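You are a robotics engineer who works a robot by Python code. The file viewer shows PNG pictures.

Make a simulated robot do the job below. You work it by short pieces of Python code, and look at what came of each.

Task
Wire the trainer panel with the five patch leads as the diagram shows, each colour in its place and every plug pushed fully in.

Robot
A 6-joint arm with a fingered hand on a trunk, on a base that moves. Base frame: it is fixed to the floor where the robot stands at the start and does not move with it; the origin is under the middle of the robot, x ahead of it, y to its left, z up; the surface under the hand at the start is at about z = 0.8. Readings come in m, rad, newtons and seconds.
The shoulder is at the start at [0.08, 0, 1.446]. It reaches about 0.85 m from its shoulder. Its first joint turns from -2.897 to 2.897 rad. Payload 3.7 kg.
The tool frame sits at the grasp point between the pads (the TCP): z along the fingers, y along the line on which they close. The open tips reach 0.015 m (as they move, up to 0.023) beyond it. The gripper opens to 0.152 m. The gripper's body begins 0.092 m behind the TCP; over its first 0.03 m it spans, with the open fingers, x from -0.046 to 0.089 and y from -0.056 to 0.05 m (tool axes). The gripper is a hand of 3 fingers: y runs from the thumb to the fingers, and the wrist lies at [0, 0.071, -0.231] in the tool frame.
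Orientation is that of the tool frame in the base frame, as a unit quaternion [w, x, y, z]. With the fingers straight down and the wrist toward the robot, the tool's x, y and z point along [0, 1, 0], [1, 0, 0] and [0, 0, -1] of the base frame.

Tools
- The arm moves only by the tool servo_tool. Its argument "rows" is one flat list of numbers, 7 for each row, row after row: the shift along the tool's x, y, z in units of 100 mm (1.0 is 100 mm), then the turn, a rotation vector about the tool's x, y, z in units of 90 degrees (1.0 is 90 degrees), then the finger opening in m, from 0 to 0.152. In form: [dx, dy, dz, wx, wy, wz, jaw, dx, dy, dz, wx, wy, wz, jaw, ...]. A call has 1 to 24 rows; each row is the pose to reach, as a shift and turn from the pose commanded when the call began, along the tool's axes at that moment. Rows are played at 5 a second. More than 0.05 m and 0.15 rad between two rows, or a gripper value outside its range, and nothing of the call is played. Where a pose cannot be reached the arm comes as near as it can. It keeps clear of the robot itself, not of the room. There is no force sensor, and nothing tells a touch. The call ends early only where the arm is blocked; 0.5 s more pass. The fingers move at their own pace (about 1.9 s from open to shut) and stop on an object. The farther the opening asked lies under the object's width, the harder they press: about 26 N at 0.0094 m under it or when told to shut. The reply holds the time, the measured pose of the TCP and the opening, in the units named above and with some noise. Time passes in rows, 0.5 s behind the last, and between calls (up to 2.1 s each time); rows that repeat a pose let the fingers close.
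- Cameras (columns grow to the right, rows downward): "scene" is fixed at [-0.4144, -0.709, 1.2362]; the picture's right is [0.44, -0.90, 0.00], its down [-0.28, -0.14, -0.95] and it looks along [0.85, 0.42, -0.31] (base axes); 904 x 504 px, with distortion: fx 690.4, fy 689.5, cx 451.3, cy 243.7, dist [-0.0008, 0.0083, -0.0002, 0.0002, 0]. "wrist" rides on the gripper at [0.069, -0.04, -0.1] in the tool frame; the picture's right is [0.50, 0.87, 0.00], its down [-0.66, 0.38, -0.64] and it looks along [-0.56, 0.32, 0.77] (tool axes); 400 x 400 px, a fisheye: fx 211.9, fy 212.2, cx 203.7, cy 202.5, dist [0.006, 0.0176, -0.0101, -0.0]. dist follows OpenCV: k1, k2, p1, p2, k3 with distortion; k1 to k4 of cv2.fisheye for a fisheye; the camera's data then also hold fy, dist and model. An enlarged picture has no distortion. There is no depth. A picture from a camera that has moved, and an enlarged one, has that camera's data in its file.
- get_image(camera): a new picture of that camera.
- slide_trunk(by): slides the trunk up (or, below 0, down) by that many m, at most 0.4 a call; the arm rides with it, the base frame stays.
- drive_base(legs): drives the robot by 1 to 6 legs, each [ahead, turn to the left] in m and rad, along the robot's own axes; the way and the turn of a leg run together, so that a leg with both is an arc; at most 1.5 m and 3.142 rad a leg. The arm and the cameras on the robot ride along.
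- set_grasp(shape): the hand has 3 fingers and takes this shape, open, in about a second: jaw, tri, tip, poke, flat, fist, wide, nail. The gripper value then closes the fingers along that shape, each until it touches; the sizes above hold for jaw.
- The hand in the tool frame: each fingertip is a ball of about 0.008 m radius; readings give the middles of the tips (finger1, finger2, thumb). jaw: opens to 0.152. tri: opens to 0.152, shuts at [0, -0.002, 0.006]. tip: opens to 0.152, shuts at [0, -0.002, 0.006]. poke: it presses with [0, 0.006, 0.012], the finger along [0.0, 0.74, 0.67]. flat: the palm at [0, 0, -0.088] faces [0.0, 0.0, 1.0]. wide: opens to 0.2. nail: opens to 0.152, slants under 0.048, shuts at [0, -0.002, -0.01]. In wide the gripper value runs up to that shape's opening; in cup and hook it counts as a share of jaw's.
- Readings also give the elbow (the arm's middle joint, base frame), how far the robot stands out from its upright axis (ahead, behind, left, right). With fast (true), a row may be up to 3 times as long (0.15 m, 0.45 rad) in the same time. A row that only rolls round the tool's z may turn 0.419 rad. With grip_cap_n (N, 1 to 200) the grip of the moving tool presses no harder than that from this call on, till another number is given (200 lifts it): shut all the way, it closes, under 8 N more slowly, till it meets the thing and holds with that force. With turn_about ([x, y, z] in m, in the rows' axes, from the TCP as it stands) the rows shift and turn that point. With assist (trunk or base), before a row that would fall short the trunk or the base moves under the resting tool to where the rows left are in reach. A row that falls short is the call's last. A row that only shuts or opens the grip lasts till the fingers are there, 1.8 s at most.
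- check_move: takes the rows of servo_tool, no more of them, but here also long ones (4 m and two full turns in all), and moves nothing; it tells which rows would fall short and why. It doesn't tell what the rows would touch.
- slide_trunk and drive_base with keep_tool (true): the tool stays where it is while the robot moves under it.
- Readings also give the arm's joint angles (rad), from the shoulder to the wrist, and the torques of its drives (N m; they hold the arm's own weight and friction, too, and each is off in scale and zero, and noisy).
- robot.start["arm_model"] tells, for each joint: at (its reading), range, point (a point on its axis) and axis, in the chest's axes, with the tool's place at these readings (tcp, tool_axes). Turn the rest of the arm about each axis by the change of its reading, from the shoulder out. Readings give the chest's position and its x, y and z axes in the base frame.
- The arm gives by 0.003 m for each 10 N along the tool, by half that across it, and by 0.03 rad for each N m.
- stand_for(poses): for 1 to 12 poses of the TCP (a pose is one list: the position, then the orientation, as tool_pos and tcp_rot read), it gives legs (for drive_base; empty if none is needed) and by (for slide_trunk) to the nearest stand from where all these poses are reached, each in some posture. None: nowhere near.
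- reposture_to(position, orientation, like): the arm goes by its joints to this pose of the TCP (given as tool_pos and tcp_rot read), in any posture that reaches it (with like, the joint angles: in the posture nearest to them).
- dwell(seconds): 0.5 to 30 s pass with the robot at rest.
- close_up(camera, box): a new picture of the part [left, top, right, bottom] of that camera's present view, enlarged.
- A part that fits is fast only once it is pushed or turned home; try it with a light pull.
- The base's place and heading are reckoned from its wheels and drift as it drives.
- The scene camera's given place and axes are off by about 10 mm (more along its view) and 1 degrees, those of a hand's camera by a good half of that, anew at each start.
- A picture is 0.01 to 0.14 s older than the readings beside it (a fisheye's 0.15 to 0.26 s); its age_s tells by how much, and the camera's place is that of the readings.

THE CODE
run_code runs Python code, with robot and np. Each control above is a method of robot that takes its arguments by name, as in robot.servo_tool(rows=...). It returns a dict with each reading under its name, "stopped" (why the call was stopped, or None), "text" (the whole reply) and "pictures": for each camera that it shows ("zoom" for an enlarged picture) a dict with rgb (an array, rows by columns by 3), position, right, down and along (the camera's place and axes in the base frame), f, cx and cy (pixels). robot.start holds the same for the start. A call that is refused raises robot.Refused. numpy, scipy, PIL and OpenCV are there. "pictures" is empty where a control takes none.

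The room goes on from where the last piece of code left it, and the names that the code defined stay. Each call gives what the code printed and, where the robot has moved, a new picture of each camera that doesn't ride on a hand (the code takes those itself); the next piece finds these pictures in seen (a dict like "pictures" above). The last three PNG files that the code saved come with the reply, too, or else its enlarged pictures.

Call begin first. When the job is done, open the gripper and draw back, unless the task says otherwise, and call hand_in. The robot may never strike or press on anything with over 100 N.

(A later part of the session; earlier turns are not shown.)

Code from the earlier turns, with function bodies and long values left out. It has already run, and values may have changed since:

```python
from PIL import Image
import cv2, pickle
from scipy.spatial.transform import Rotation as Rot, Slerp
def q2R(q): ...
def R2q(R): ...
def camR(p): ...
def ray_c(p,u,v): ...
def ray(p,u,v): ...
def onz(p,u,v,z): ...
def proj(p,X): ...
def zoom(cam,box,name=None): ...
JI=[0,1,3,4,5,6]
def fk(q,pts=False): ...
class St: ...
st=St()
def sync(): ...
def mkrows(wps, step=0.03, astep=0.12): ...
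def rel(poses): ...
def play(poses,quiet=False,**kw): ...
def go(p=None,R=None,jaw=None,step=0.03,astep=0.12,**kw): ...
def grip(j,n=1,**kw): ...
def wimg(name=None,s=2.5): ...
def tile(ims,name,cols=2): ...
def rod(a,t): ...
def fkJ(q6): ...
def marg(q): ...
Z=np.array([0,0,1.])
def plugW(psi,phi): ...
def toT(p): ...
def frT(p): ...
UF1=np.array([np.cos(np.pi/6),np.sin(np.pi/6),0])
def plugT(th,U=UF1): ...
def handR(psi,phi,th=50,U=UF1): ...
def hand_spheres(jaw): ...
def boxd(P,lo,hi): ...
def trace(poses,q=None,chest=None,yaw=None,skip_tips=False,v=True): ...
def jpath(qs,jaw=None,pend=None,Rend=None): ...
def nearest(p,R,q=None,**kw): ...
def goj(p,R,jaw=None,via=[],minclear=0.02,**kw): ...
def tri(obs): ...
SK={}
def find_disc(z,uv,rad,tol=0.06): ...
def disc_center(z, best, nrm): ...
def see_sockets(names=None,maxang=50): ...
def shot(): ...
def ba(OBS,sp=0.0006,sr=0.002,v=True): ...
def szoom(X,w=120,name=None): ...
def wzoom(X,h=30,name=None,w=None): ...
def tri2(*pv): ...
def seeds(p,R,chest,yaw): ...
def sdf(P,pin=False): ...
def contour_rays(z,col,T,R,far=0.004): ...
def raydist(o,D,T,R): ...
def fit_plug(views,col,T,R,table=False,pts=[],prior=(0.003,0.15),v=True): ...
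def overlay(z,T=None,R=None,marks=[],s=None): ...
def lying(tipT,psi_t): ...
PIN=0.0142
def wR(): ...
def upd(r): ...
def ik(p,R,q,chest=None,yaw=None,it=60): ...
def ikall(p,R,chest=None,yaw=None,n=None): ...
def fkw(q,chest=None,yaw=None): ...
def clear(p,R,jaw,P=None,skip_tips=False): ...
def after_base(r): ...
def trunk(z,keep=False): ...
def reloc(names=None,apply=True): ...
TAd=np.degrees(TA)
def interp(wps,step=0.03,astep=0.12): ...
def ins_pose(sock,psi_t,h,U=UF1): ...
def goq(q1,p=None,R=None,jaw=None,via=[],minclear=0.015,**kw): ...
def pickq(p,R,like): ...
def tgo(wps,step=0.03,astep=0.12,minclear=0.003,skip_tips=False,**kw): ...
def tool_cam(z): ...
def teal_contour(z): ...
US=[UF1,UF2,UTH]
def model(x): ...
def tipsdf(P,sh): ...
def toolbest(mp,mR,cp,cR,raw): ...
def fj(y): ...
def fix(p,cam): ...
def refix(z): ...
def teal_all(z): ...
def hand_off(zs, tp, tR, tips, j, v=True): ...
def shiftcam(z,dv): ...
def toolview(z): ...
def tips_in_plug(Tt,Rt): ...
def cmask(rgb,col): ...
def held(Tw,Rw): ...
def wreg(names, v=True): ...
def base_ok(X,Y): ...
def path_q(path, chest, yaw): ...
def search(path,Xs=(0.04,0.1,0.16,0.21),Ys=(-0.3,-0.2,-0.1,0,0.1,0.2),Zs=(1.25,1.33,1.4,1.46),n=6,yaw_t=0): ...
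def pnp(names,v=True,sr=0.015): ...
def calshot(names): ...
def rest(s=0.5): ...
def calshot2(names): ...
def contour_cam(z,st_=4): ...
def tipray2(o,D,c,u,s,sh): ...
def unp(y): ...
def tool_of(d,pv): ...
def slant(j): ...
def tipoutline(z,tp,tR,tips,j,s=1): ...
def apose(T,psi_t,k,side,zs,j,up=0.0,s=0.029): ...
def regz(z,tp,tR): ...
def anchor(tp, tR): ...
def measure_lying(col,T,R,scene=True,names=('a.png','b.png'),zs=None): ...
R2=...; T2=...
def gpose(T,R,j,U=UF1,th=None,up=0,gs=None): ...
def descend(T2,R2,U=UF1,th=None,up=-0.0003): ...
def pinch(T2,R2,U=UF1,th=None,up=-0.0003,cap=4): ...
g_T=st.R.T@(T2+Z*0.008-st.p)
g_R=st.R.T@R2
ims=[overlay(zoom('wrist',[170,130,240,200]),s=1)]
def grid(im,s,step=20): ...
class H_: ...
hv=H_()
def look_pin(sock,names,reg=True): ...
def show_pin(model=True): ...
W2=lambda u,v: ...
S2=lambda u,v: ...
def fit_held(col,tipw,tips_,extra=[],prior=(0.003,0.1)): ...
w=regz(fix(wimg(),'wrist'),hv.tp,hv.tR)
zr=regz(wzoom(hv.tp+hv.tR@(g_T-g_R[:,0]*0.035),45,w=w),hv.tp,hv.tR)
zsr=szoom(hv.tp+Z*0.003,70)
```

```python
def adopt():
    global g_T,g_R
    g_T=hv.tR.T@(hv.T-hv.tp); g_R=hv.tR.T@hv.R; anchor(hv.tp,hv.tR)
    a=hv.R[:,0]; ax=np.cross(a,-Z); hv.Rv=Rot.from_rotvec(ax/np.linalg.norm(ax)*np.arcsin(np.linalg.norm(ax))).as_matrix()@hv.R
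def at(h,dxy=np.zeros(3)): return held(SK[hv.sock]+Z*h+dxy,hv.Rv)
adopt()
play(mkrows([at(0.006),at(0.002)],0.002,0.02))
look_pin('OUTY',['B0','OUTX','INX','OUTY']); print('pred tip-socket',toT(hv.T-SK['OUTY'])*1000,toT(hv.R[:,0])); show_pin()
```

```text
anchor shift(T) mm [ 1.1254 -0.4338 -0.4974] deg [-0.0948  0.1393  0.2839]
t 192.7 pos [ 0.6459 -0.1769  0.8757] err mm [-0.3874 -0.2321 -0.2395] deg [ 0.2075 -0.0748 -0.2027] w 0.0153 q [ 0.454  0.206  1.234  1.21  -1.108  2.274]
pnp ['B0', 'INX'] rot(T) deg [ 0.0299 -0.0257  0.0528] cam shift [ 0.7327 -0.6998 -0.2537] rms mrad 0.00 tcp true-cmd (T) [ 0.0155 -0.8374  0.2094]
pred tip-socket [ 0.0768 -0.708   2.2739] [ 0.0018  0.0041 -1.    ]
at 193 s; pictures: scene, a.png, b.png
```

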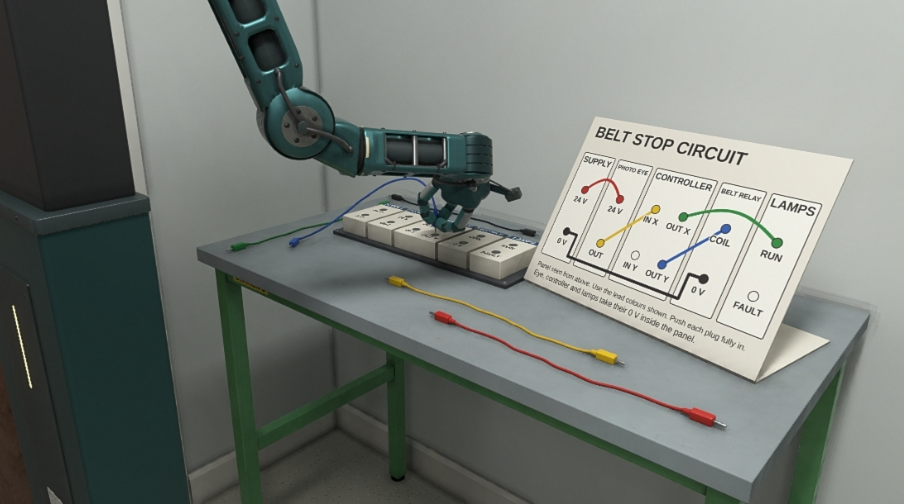

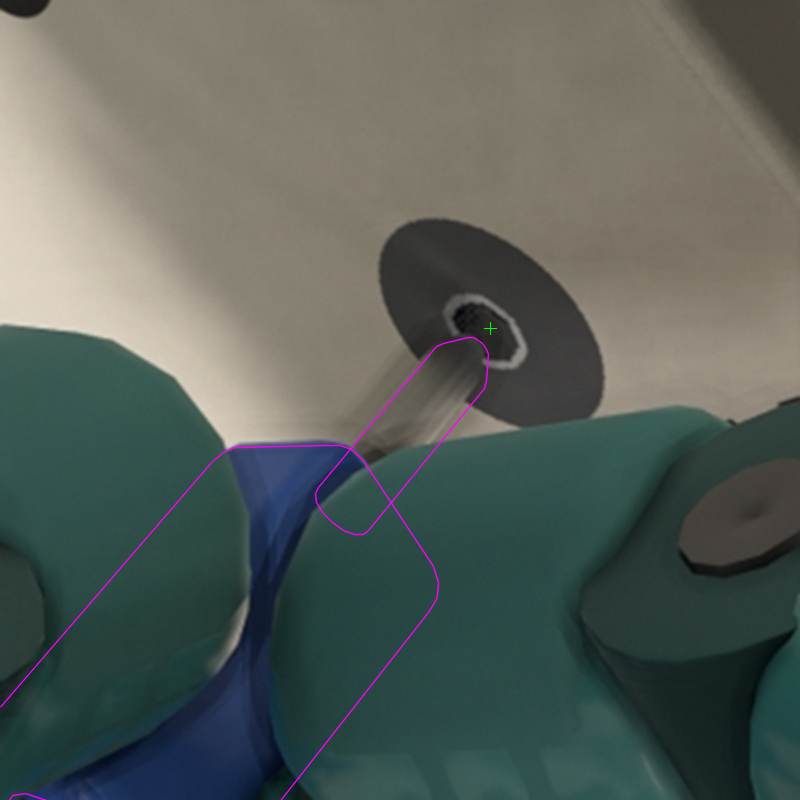

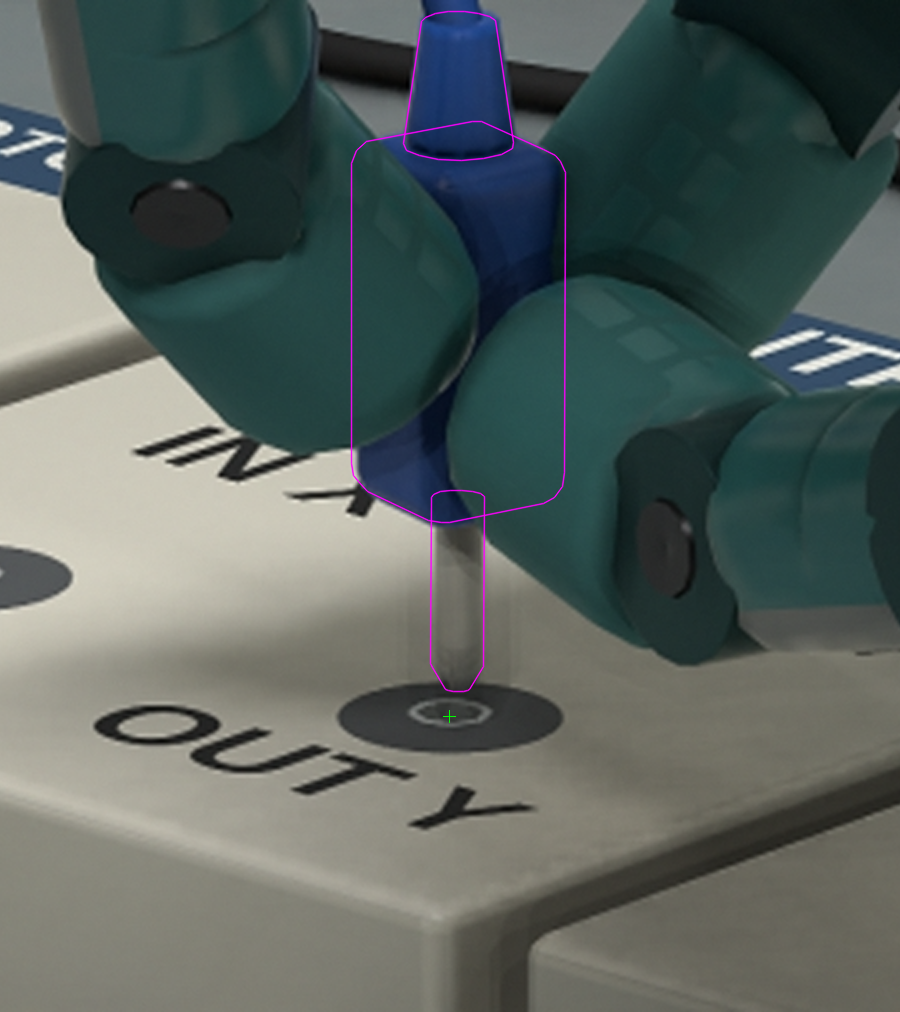

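```python
def status(): print('   meas-cmd',(st.mp-st.p)*1000,'tips',st.tips.ravel()*1000,'tq',st.r['joint torques'])
st.p=st.p+frT([0.0001,-0.0007,0.0002]); status()
play([at(0.0015)]*2+[at(h) for h in (0.0005,-0.0005,-0.0015,-0.0025,-0.0035,-0.0045,-0.005)]); status()
look_pin('OUTY',['B0','OUTX','INX']); print('pred tip-socket',toT(hv.T-SK['OUTY'])*1000,toT(hv.R[:,0])); show_pin()
```

```text
meas-cmd [-0.0984  0.169  -0.2395] tips [  5.3   3.2   1.2 -12.1   7.2   4.9  -0.1 -13.5   5. ] tq [0.08, 8.84, -0.26, 3.82, 1.21, -0.05, 0.03]
t 195.5 pos [ 0.6453 -0.1767  0.8702] err mm [-0.9871 -0.0312  1.2605] deg [ 0.2176 -0.2652 -0.1755] w 0.0156 q [ 0.454  0.209  1.206  1.222 -1.098  2.246]
   meas-cmd [-0.9871 -0.0312  1.2605] tips [  5.3   3.2   1.2 -10.8   6.7   4.8  -0.1 -13.5   5. ] tq [0.6, 7.42, 0.16, 3.65, 0.68, -0.07, -0.16]
pnp ['B0', 'INX'] rot(T) deg [ 0.0278 -0.0085  0.0601] cam shift [-0.5638 -0.5286 -0.0299] rms mrad 0.00 tcp true-cmd (T) [-1.139  -0.2243  0.9118]
pred tip-socket [-1.0358 -0.0469 -3.9972] [ 0.0029  0.0056 -1.    ]
at 196 s; pictures: scene, a.png, b.png
```

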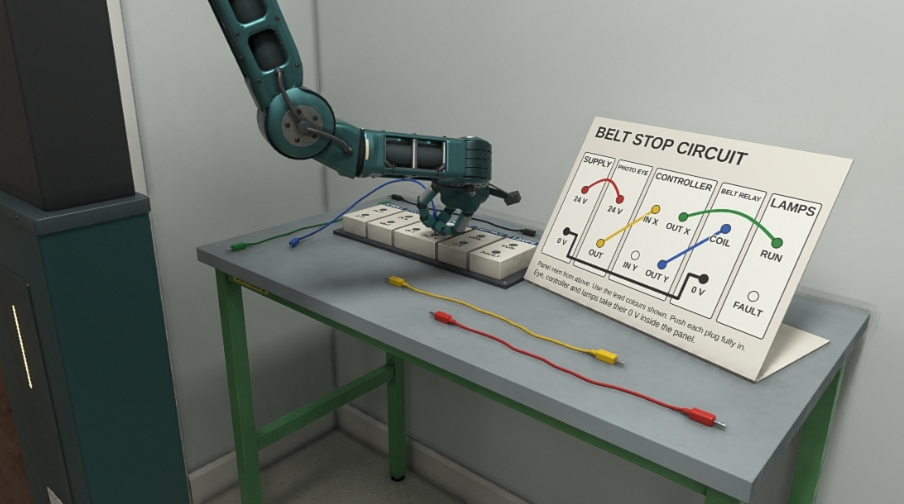

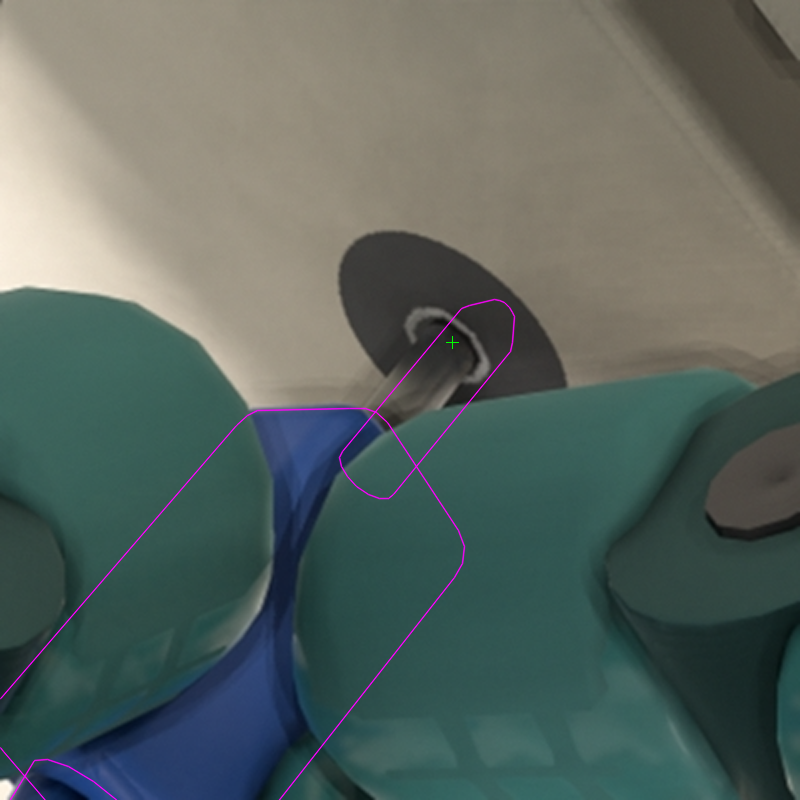

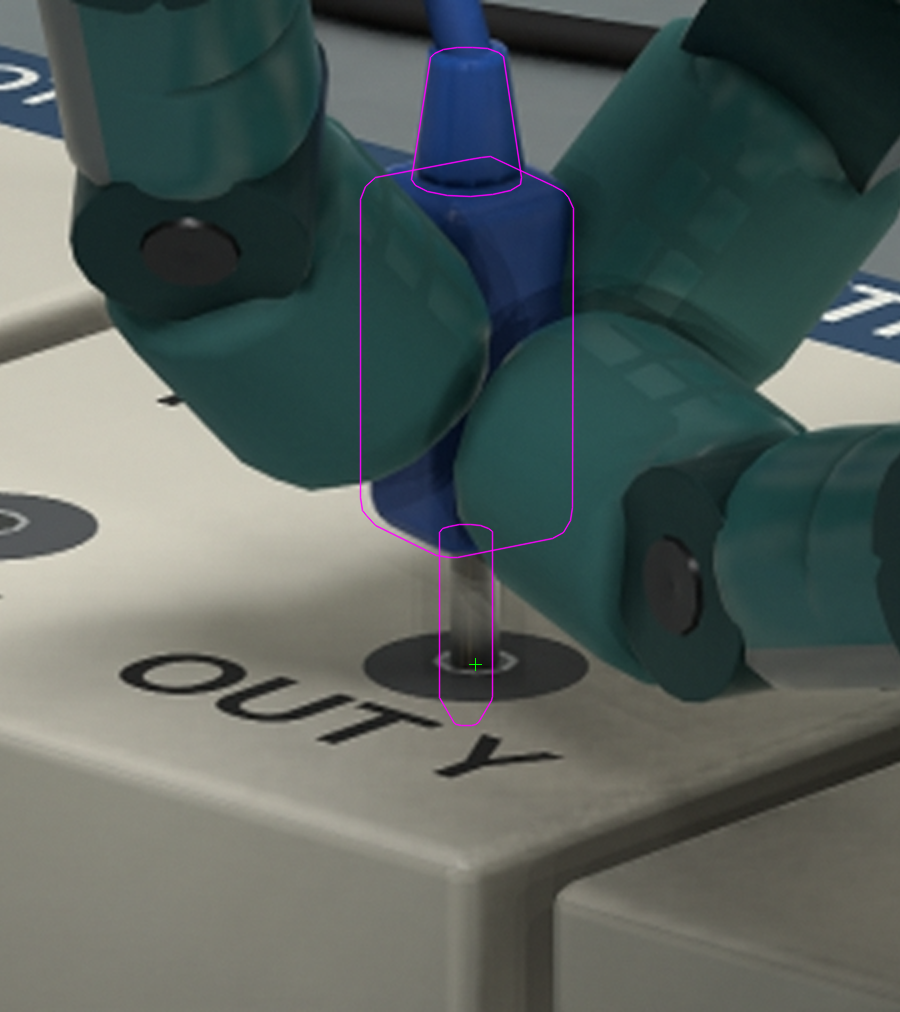

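```python
st.p=st.p+frT([-0.0007,0,0])
ims=[]
for hs in ((-0.006,-0.007,-0.008,-0.009),(-0.010,-0.011,-0.012)):
    play([at(h) for h in hs]); status()
    look_pin('OUTY',['B0','OUTX','INX']); print('pred tip-socket',toT(hv.T-SK['OUTY'])*1000,toT(hv.R[:,0])); ims.append(overlay(hv.zs,hv.T,hv.R,s=1)[:,226:678])
show_pin(); tile(ims,'c.png')
```

```text
t 197.0 pos [ 0.6466 -0.1755  0.866 ] err mm [0.3148 1.1667 1.0605] deg [ 0.207  -0.2268 -0.2513] w 0.0157 q [ 0.452  0.215  1.183  1.23  -1.091  2.229]
   meas-cmd [0.3148 1.1667 1.0605] tips [  5.3   3.2   1.2 -10.8   6.7   4.8  -0.1 -13.5   5. ] tq [-0.13, 8.01, 0.21, 3.27, 0.58, 0.01, -0.14]
pnp ['B0', 'INX'] rot(T) deg [ 0.0623 -0.0272  0.0893] cam shift [ 0.0308 -0.5484  0.2405] rms mrad 0.00 tcp true-cmd (T) [-0.0622  0.1849  1.5534]
pred tip-socket [ 0.0608  0.3674 -7.3508] [ 0.0033  0.0059 -1.    ]
t 198.6 pos [ 0.6474 -0.1754  0.8636] err mm [1.1149 1.2655 1.6605] deg [ 0.5318 -0.4562 -0.0929] w 0.0157 q [ 0.454  0.222  1.161  1.241 -1.087  2.211]
   meas-cmd [1.1149 1.2655 1.6605] tips [  5.3   3.2   1.2 -11.    7.    3.6  -0.1 -13.5   5. ] tq [-0.91, 7.5, 0.46, 2.63, -0.2, 0.2, -0.18]
pnp ['B0', 'INX'] rot(T) deg [ 0.0446 -0.0171  0.0168] cam shift [ 0.3425 -0.742   1.0995] rms mrad 0.00 tcp true-cmd (T) [ 0.6934 -0.0259  2.4375]
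pred tip-socket [ 0.8769  0.2458 -9.4193] [ 0.0052  0.0087 -0.9999]
at 199 s; pictures: scene, a.png, b.png, c.png
```

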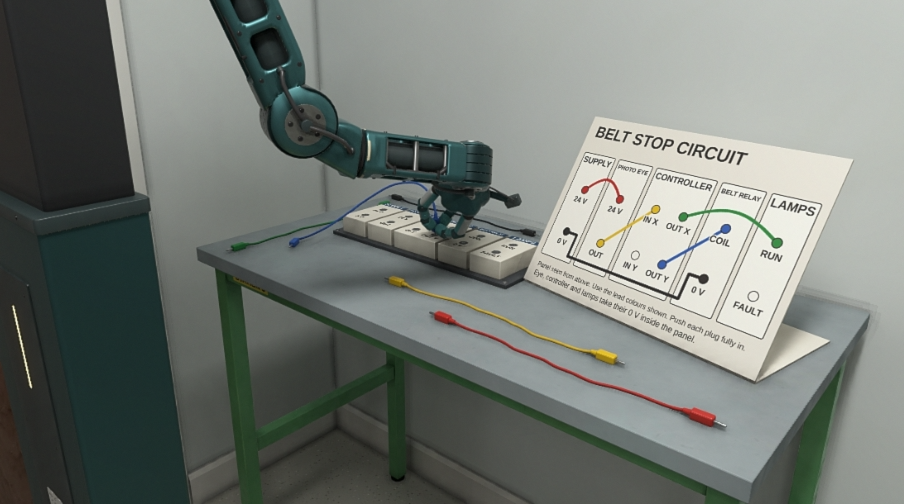

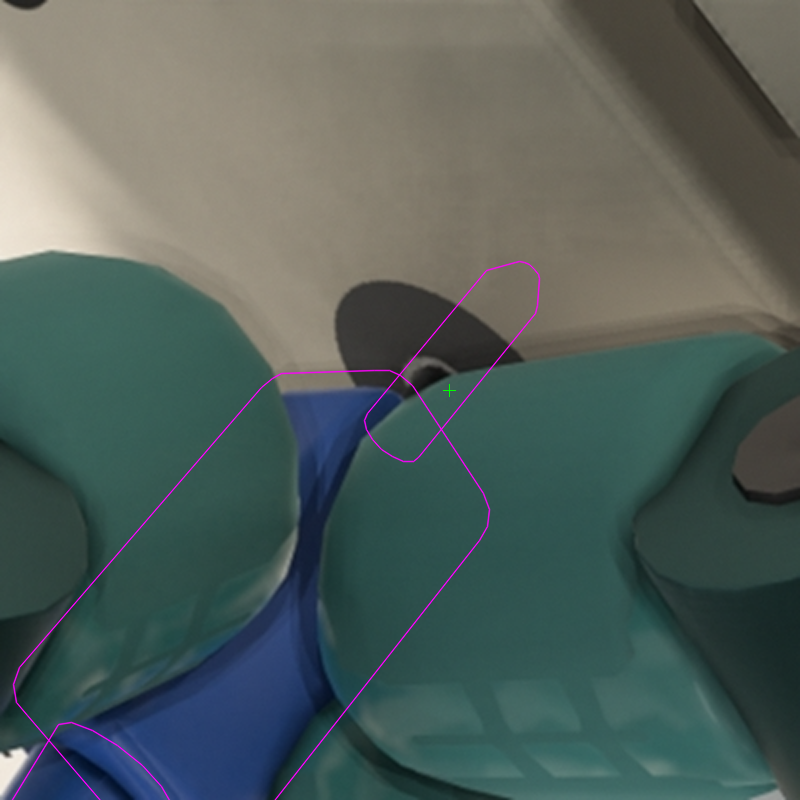

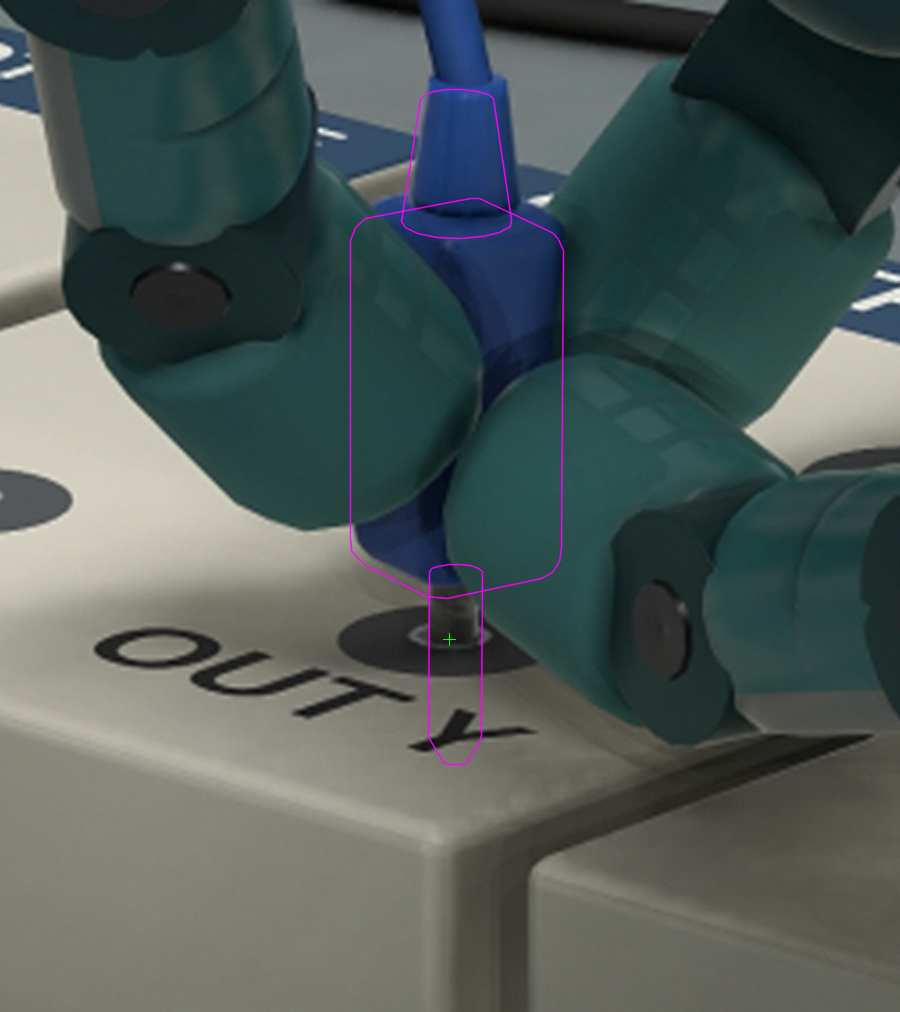

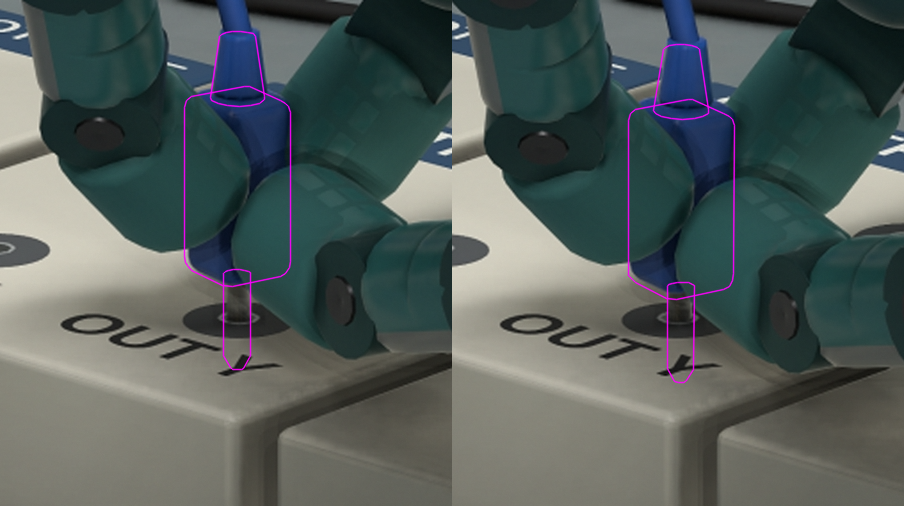

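```python
def swing(deg,n=None,dz=0.0,U=UF1,jaw=None):
    # turn the hand about the line through the side fingertips
    k=[i for i in range(3) if np.linalg.norm(US[i]-U)>0.1]; G=st.tips[k].mean(0); G=G-np.cross(U,Z)*(G@np.cross(U,Z)); G=G+(-0.5*0.64*U+0.77*Z)*0.0024
    Gw=st.p+st.R@G; ax=st.R@np.cross(Z,U); n=n or int(abs(deg)/2.5)+1; out=[]
    for i in range(1,n+1):
        R=rod(ax,np.radians(deg)*i/n)@st.R; out.append((Gw+Z*dz*i/n-R@G,R,st.jaw if jaw is None else jaw))
    return out
ps=swing(14,dz=0.002); print(st.R[:,2],ps[-1][1][:,2]); trace(ps)
```

```text
[ 0.3219  0.5632 -0.761 ] [ 0.2192  0.3876 -0.8954]
trace: err 0.0000 marg 0.56 dq 0.07 clear (0.0021, 'panel', 0) qend [ 0.34  0.18  1.4   0.89 -1.04  2.44]
at 199 s; pictures: none, as the robot has not moved
```

```python
ims=[]
play(ps); status(); rest(); ims.append(szoom(SK['OUTY']+Z*0.02,70)['rgb'][:,226:678])
play(swing(16)); status(); rest(); ims.append(szoom(SK['OUTY']+Z*0.02,70)['rgb'][:,226:678])
tile(ims,'a.png'); szoom(SK['OUTY']+frT([0,0.05,0.04]),220,'b.png'); zw=wzoom(SK['OUTY']+Z*0.02,45); Image.fromarray(overlay(zw)).save('c.png'); print(st.R[:,2])
```

```text
t 200.7 pos [ 0.6461 -0.1768  0.8668] err mm [-0.34   -0.3715  0.5705] deg [ 0.0373 -0.0452 -0.3328] w 0.0157 q [ 0.335  0.168  1.403  0.888 -1.037  2.447]
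   meas-cmd [-0.34   -0.3715  0.5705] tips [  5.3   3.2   1.2 -11.    7.    3.6   0.4 -15.5   4.7] tq [0.0, 8.41, 0.06, 3.69, 0.57, 0.14, -0.17]
t 203.1 pos [ 0.6473 -0.1735  0.8687] err mm [ 0.2873  1.9575 -0.1273] deg [ 0.2232 -0.2248 -0.1267] w 0.0156 q [ 0.168  0.164  1.529  0.487 -1.038  2.67 ]
   meas-cmd [ 0.2873  1.9575 -0.1273] tips [  5.3   3.2   1.2 -10.8   6.3   5.2   0.4 -15.5   4.7] tq [-0.56, 8.75, -0.22, 4.12, 0.29, 0.46, -0.13]
[ 0.0864  0.1594 -0.9834]
at 204 s; pictures: scene, a.png, b.png, c.png
```

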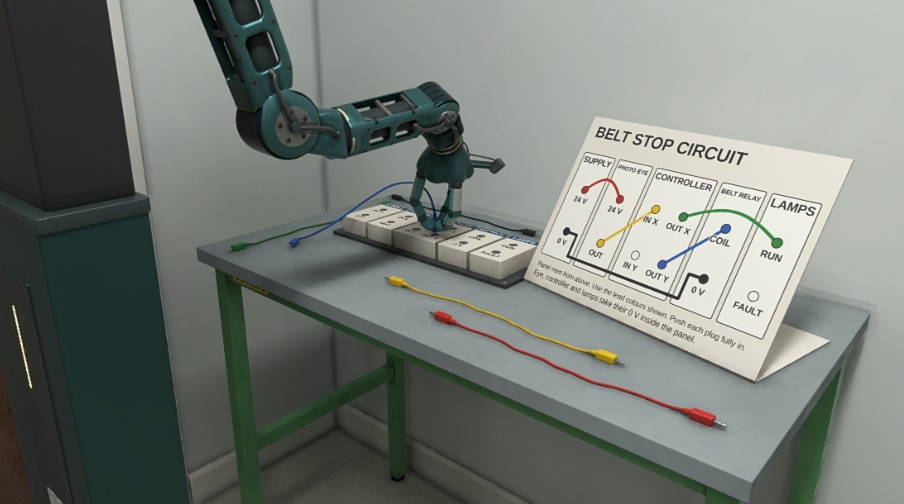

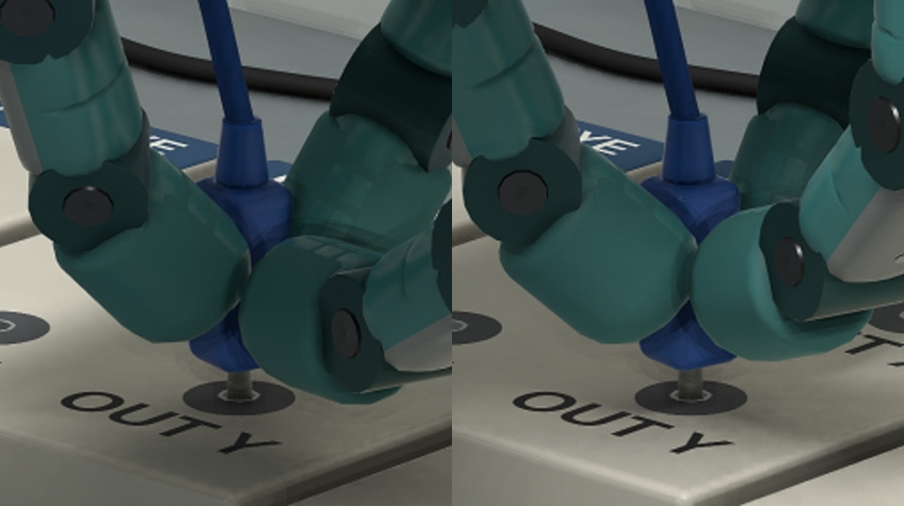

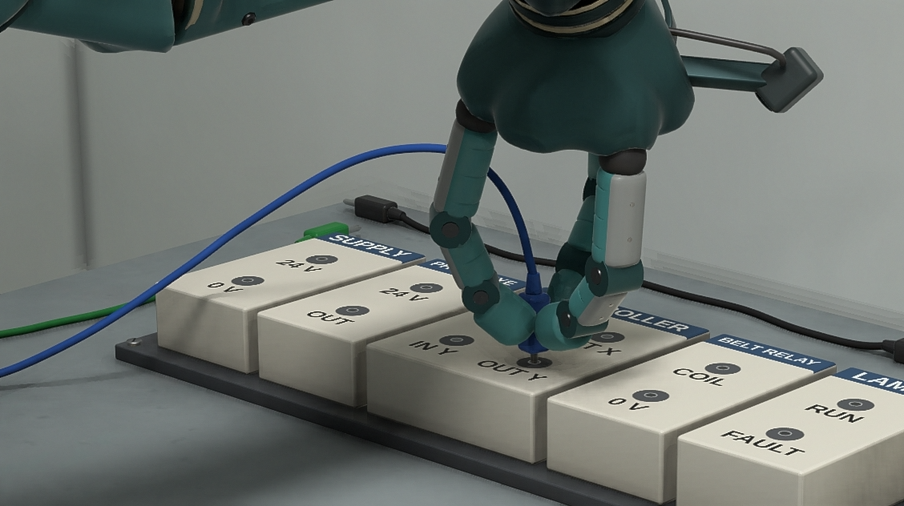

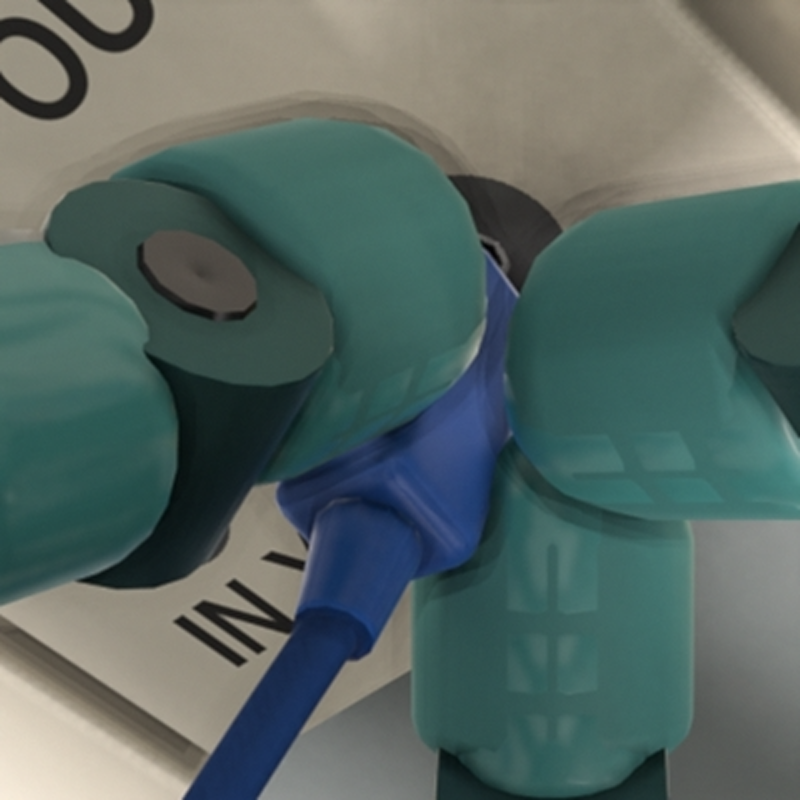

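```python
def upright(R):
    ax=np.cross(R[:,2],-Z); s=np.linalg.norm(ax); return Rot.from_rotvec(ax/s*np.arcsin(s)).as_matrix()@R if s>1e-6 else R
def depth_view(sock,col,name=None):
    z=szoom(SK[sock]+Z*0.018,70); return z
grip(0.018,2); grip(0.03,1); rest(); a1=szoom(SK['OUTY']+Z*0.02,70)['rgb'][:,226:678]
tp,tR=pnp(['B0','OUTX','INX','COIL','FAULT']); anchor(tp,tR)
Ru=upright(st.R); tgo([(SK['OUTY']+Z*0.033,Ru,0.03)],step=0.003,astep=0.04); rest(); a2=szoom(SK['OUTY']+Z*0.02,70)['rgb'][:,226:678]
tile([a1,a2],'a.png'); zw=wzoom(SK['OUTY']+Z*0.02,45); Image.fromarray(overlay(zw)).save('c.png')
```

```text
t 204.1 pos [ 0.647  -0.1739  0.8686] err mm [-0.0133  1.5579 -0.2273] deg [ 0.1423 -0.3054 -0.1367] w 0.0172 q [ 0.168  0.162  1.529  0.487 -1.038  2.669]
t 205.0 pos [ 0.6473 -0.1736  0.8682] err mm [ 0.2872  1.8575 -0.6273] deg [ 0.1423 -0.3054 -0.1367] w 0.03 q [ 0.168  0.162  1.527  0.487 -1.037  2.669]
pnp ['B0', 'OUTX', 'COIL'] rot(T) deg [ 0.0871  0.1097 -0.1449] cam shift [ 0.477  -0.359  -0.0032] rms mrad 0.11 tcp true-cmd (T) [ 0.2344  0.5496 -0.3118]
anchor shift(T) mm [ 0.2344  0.5496 -0.3118] deg [ 0.2361 -0.1381 -0.3173]
trace: err 0.0000 marg 0.17 dq 0.06 clear (0.0095, 'panel', 0) qend [ 0.02  0.19  1.56  0.2  -1.07  2.83]
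t 206.9 pos [ 0.654  -0.1624  0.8759] err mm [0.2507 1.7725 1.0046] deg [-0.2427  0.0822  0.0368] w 0.0301 q [ 0.01   0.192  1.557  0.192 -1.077  2.84 ]
at 207 s; pictures: scene, a.png, c.png
```

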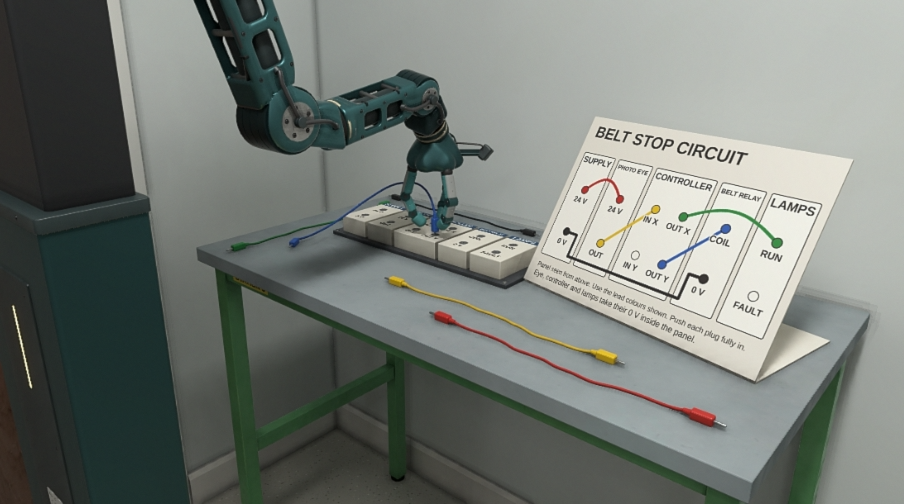

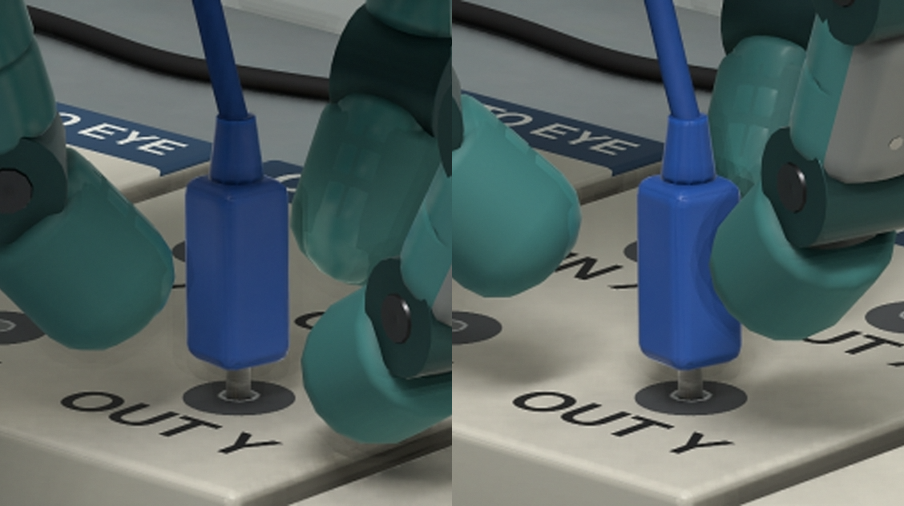

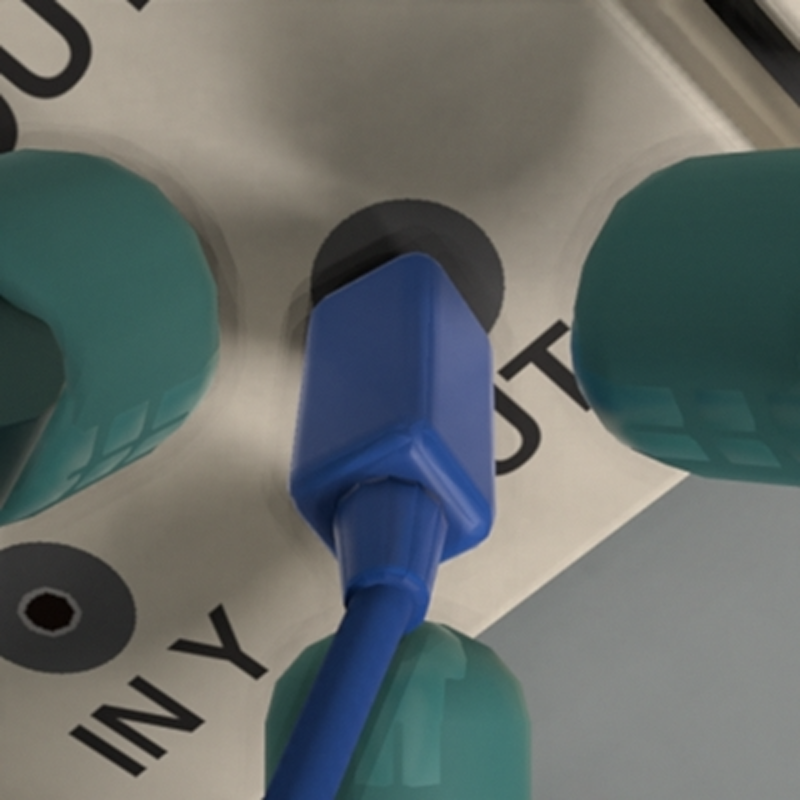

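```python
def gap_of(sock,col,views,yaw,g0=0.003):
    Rv=plugW(yaw+TAd,90); T,R=fit_plug(views,col,SK[sock]+Z*(g0-PIN),Rv,prior=(0.003,0.1),v=False)
    print('   gap mm %.2f'%((T[2]+PIN-SK[sock][2])*1000),'off',toT(T-SK[sock])[:2]*1000,'axis',toT(R[:,0])); return T,R
go(st.p-Z*0.002)
grip(0.0,2,grip_cap_n=20); status(); p0=st.p.copy(); ims=[]
for dz in (0.004,0.007,0.010):
    go(p0-Z*dz,step=0.001,quiet=True); status(); ims.append(szoom(SK['OUTY']+Z*0.018,70)['rgb'][:,276:628])
tile(ims,'a.png',cols=3)
```

```text
t 208.0 pos [ 0.6534 -0.1626  0.8727] err mm [-0.3496  1.5735 -0.1954] deg [-0.1613  0.1628  0.0368] w 0.0301 q [ 0.014  0.19   1.548  0.195 -1.068  2.834]
t 210.1 pos [ 0.6537 -0.1627  0.8722] err mm [-0.0498  1.473  -0.6954] deg [-0.0799  0.2435  0.0368] w 0.0115 q [ 0.012  0.19   1.546  0.194 -1.068  2.836]
   meas-cmd [-0.0498  1.473  -0.6954] tips [  8.9   4.7   4.3 -11.3   5.9   6.4  -0.9 -13.5   5.8] tq [-0.1, 11.34, -0.04, 4.95, 0.53, 0.85, 0.05]
   meas-cmd [0.4502 1.4722 2.7046] tips [  8.9   4.7   4.3 -11.3   5.9   6.4  -0.1 -13.1   5.9] tq [-0.53, 8.11, -0.11, 3.97, 0.41, 0.38, -0.05]
   meas-cmd [0.0488 0.5728 5.6046] tips [  7.8   5.3   3.9 -11.3   5.9   6.4  -0.5 -13.4   5.5] tq [-0.21, 6.9, 0.08, 2.23, 0.24, 0.37, -0.19]
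   meas-cmd [0.6498 1.1719 7.5046] tips [  7.8   5.3   3.9 -10.7   5.5   5.1  -0.5 -13.4   5.5] tq [-0.62, 6.45, 0.32, 1.32, 0.33, 0.32, 0.02]
at 214 s; pictures: scene, a.png
```

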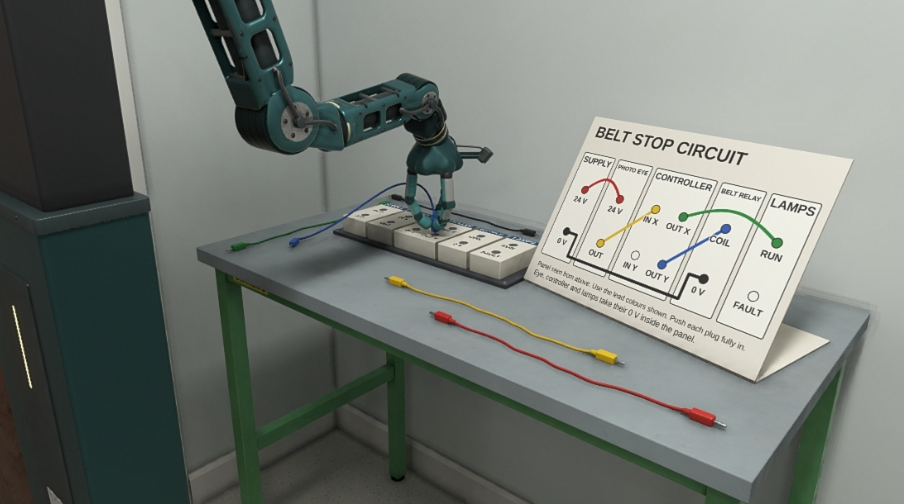

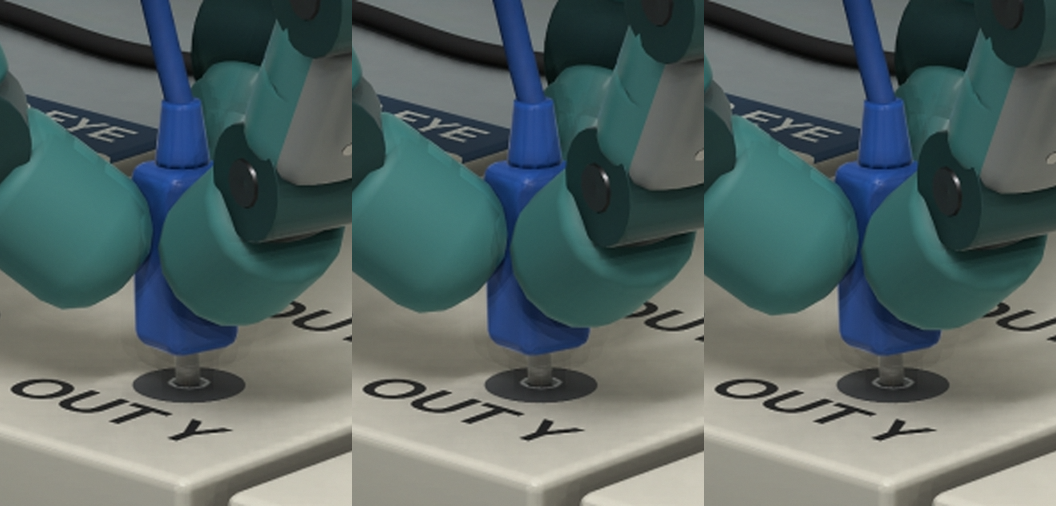

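```python
grip(0.0,1,grip_cap_n=200,quiet=True); ims=[]; z0=st.mp[2]
for dz in (0.013,0.016,0.019):
    go(p0-Z*dz,step=0.001,quiet=True); status(); print(st.mp[2]); ims.append(szoom(SK['OUTY']+Z*0.018,70)['rgb'][:,276:628])
    if st.mp[2]<z0-0.005: break
tile(ims,'a.png',cols=3)
```

```text
meas-cmd [0.8488 0.5716 9.5046] tips [  7.8   5.3   3.9 -10.7   5.5   5.1  -0.5 -13.4   5.5] tq [-0.08, 4.97, 0.05, 0.47, 0.35, 0.17, 0.0]
0.8694
   meas-cmd [-0.8526 -0.3257 10.7046] tips [  7.7   3.8   3.3 -10.7   5.5   5.1  -0.5 -13.4   5.5] tq [-0.69, 4.89, -0.37, -0.23, 1.03, 0.45, 0.03]
0.8676
STOP None [-0.0009 -0.0014  0.0125] [-0.0043 -0.0127 -0.0022]
time_s: 218.0
tool_pos: [0.6513, -0.1657, 0.8664]
tcp_rot: [0.003, -0.704, 0.71, -0.006]
width: 0.0131
shape: jaw
fingertips: [[0.0056, 0.0026, 0.0015], [-0.0107, 0.0055, 0.0051], [-0.0005, -0.0134, 0.0055]]
joint angles: [0.016, 0.192, 0.0, 1.511, 0.202, -1.025, 2.822]
joint torques: [-2.21, 4.34, 0.33, -0.57, 1.42, 0.45, 0.16]
elbow: [0.3288, -0.0888, 1.0962]
joints allow a turn about the tool's z of: [0.0, -5.934]
trunk travel left (down, up): [-0.782, 0.058]
robot x, y, heading: [0.1567, -0.0409, -0.262]
stands out: [0.59, 0.268, 0.304, 0.304]
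chest position: [0.1502, -0.0417, 1.4221]
chest axes: [[0.9653, -0.2612, 0.004], [0.2612, 0.9653, 0.0011], [-0.0042, 0.0, 1.0]]
   meas-cmd [0. 0. 0.] tips [  5.6   2.6   1.5 -10.7   5.5   5.1  -0.5 -13.4   5.5] tq [-2.21, 4.34, 0.33, -0.57, 1.42, 0.45, 0.16]
0.8664
at 218 s; pictures: scene, a.png
```

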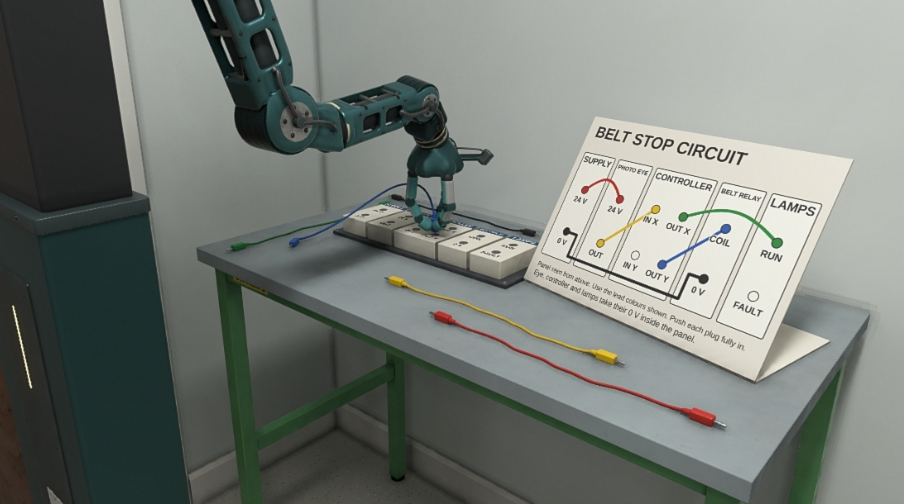

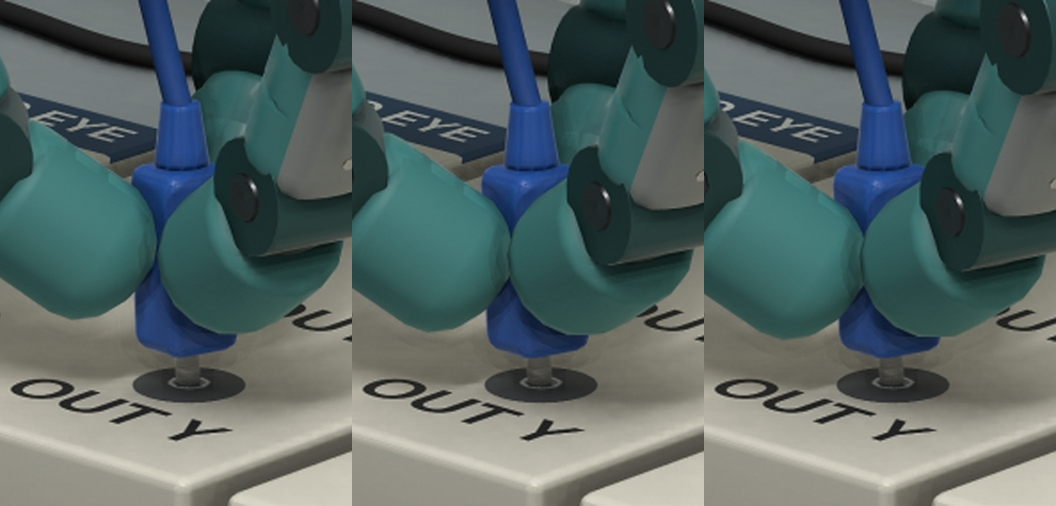

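```python
def play(poses,quiet=False,tol=0.012,**kw):
    for i in range(0,len(poses),24):
        ch=poses[i:i+24]
        r=upd(robot.servo_tool(rows=rel(ch),**kw))
        st.p,st.R,st.jaw=ch[-1][0].copy(),ch[-1][1].copy(),ch[-1][2]
        e=st.mp-st.p; ea=Rot.from_matrix(st.mR@st.R.T).as_rotvec()
        odd=[l for l in r['text'].split('\n') if any(k in l for k in ('reach','short','block','stop','back'))]
        if r['stopped'] or odd or np.linalg.norm(e)>tol:
            print('STOP',r['stopped'],e,ea,odd)
            if r['stopped'] or odd: sync()
            return False
    if not quiet: print('t',r['time_s'],'pos(T)',toT(st.mp),'err mm',e*1000,'w',r['width'],'q',np.round(st.q[JI],2))
    return True
st.p=p0-Z*0.019; st.R=Ru.copy()
go(p0-Z*0.006,step=0.003); status(); grip(0.03,1); go(p0+Z*0.004,step=0.003); rest(); status()
tp,tR=pnp(['B0','OUTX','INX','COIL','FAULT','INY']); anchor(tp,tR)
zw=regz(wzoom(SK['OUTY']+Z*0.02,45),tp,tR); zs2=szoom(SK['OUTY']+Z*0.02,70)
T,R=gap_of('OUTY','blue',[zw,zs2],-105,0.006)
Image.fromarray(overlay(zw,T,R,marks=[SK['OUTY']])).save('a.png'); Image.fromarray(overlay(zs2,T,R,marks=[SK['OUTY']],s=2)[:,454:1354]).save('b.png')
```

```text
t 219.1 pos(T) [0.673  0.015  0.8668] err mm [-0.9523 -0.1256 -0.0954] w 0.0127 q [ 0.02  0.19  1.53  0.2  -1.05  2.83]
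   meas-cmd [-0.9523 -0.1256 -0.0954] tips [  5.6   2.6   1.5 -10.7   5.5   5.1  -0.5 -13.4   5.5] tq [-0.9, 9.79, 0.14, 4.39, 1.72, 0.65, 0.16]
t 221.1 pos(T) [0.6748 0.0161 0.8668] err mm [ 1.0487  0.4712 -0.0954] w 0.0309 q [ 0.01  0.19  1.52  0.2  -1.04  2.83]
t 222.3 pos(T) [0.6733 0.0178 0.8754] err mm [ 0.052   2.5728 -1.4954] w 0.0309 q [ 0.01  0.19  1.56  0.19 -1.08  2.84]
   meas-cmd [ 0.252   2.5725 -1.4954] tips [ 20.   12.4   6.  -20.1  12.1   6.6  -0.8 -24.3   6. ] tq [0.06, 9.29, 0.37, 4.06, 0.24, 0.52, -0.08]
pnp ['B0', 'OUTX', 'COIL', 'FAULT', 'INY'] rot(T) deg [-0.0257 -0.0587 -0.09  ] cam shift [-0.2191 -0.851   0.2351] rms mrad 0.14 tcp true-cmd (T) [-0.6263  0.3847 -0.3838]
anchor shift(T) mm [-0.6263  0.3847 -0.3838] deg [-0.1179  0.0324 -0.0526]
   gap mm 5.14 off [-0.1543  0.4295] axis [-0.0175 -0.0129 -0.9998]
at 223 s; pictures: scene, a.png, b.png
```

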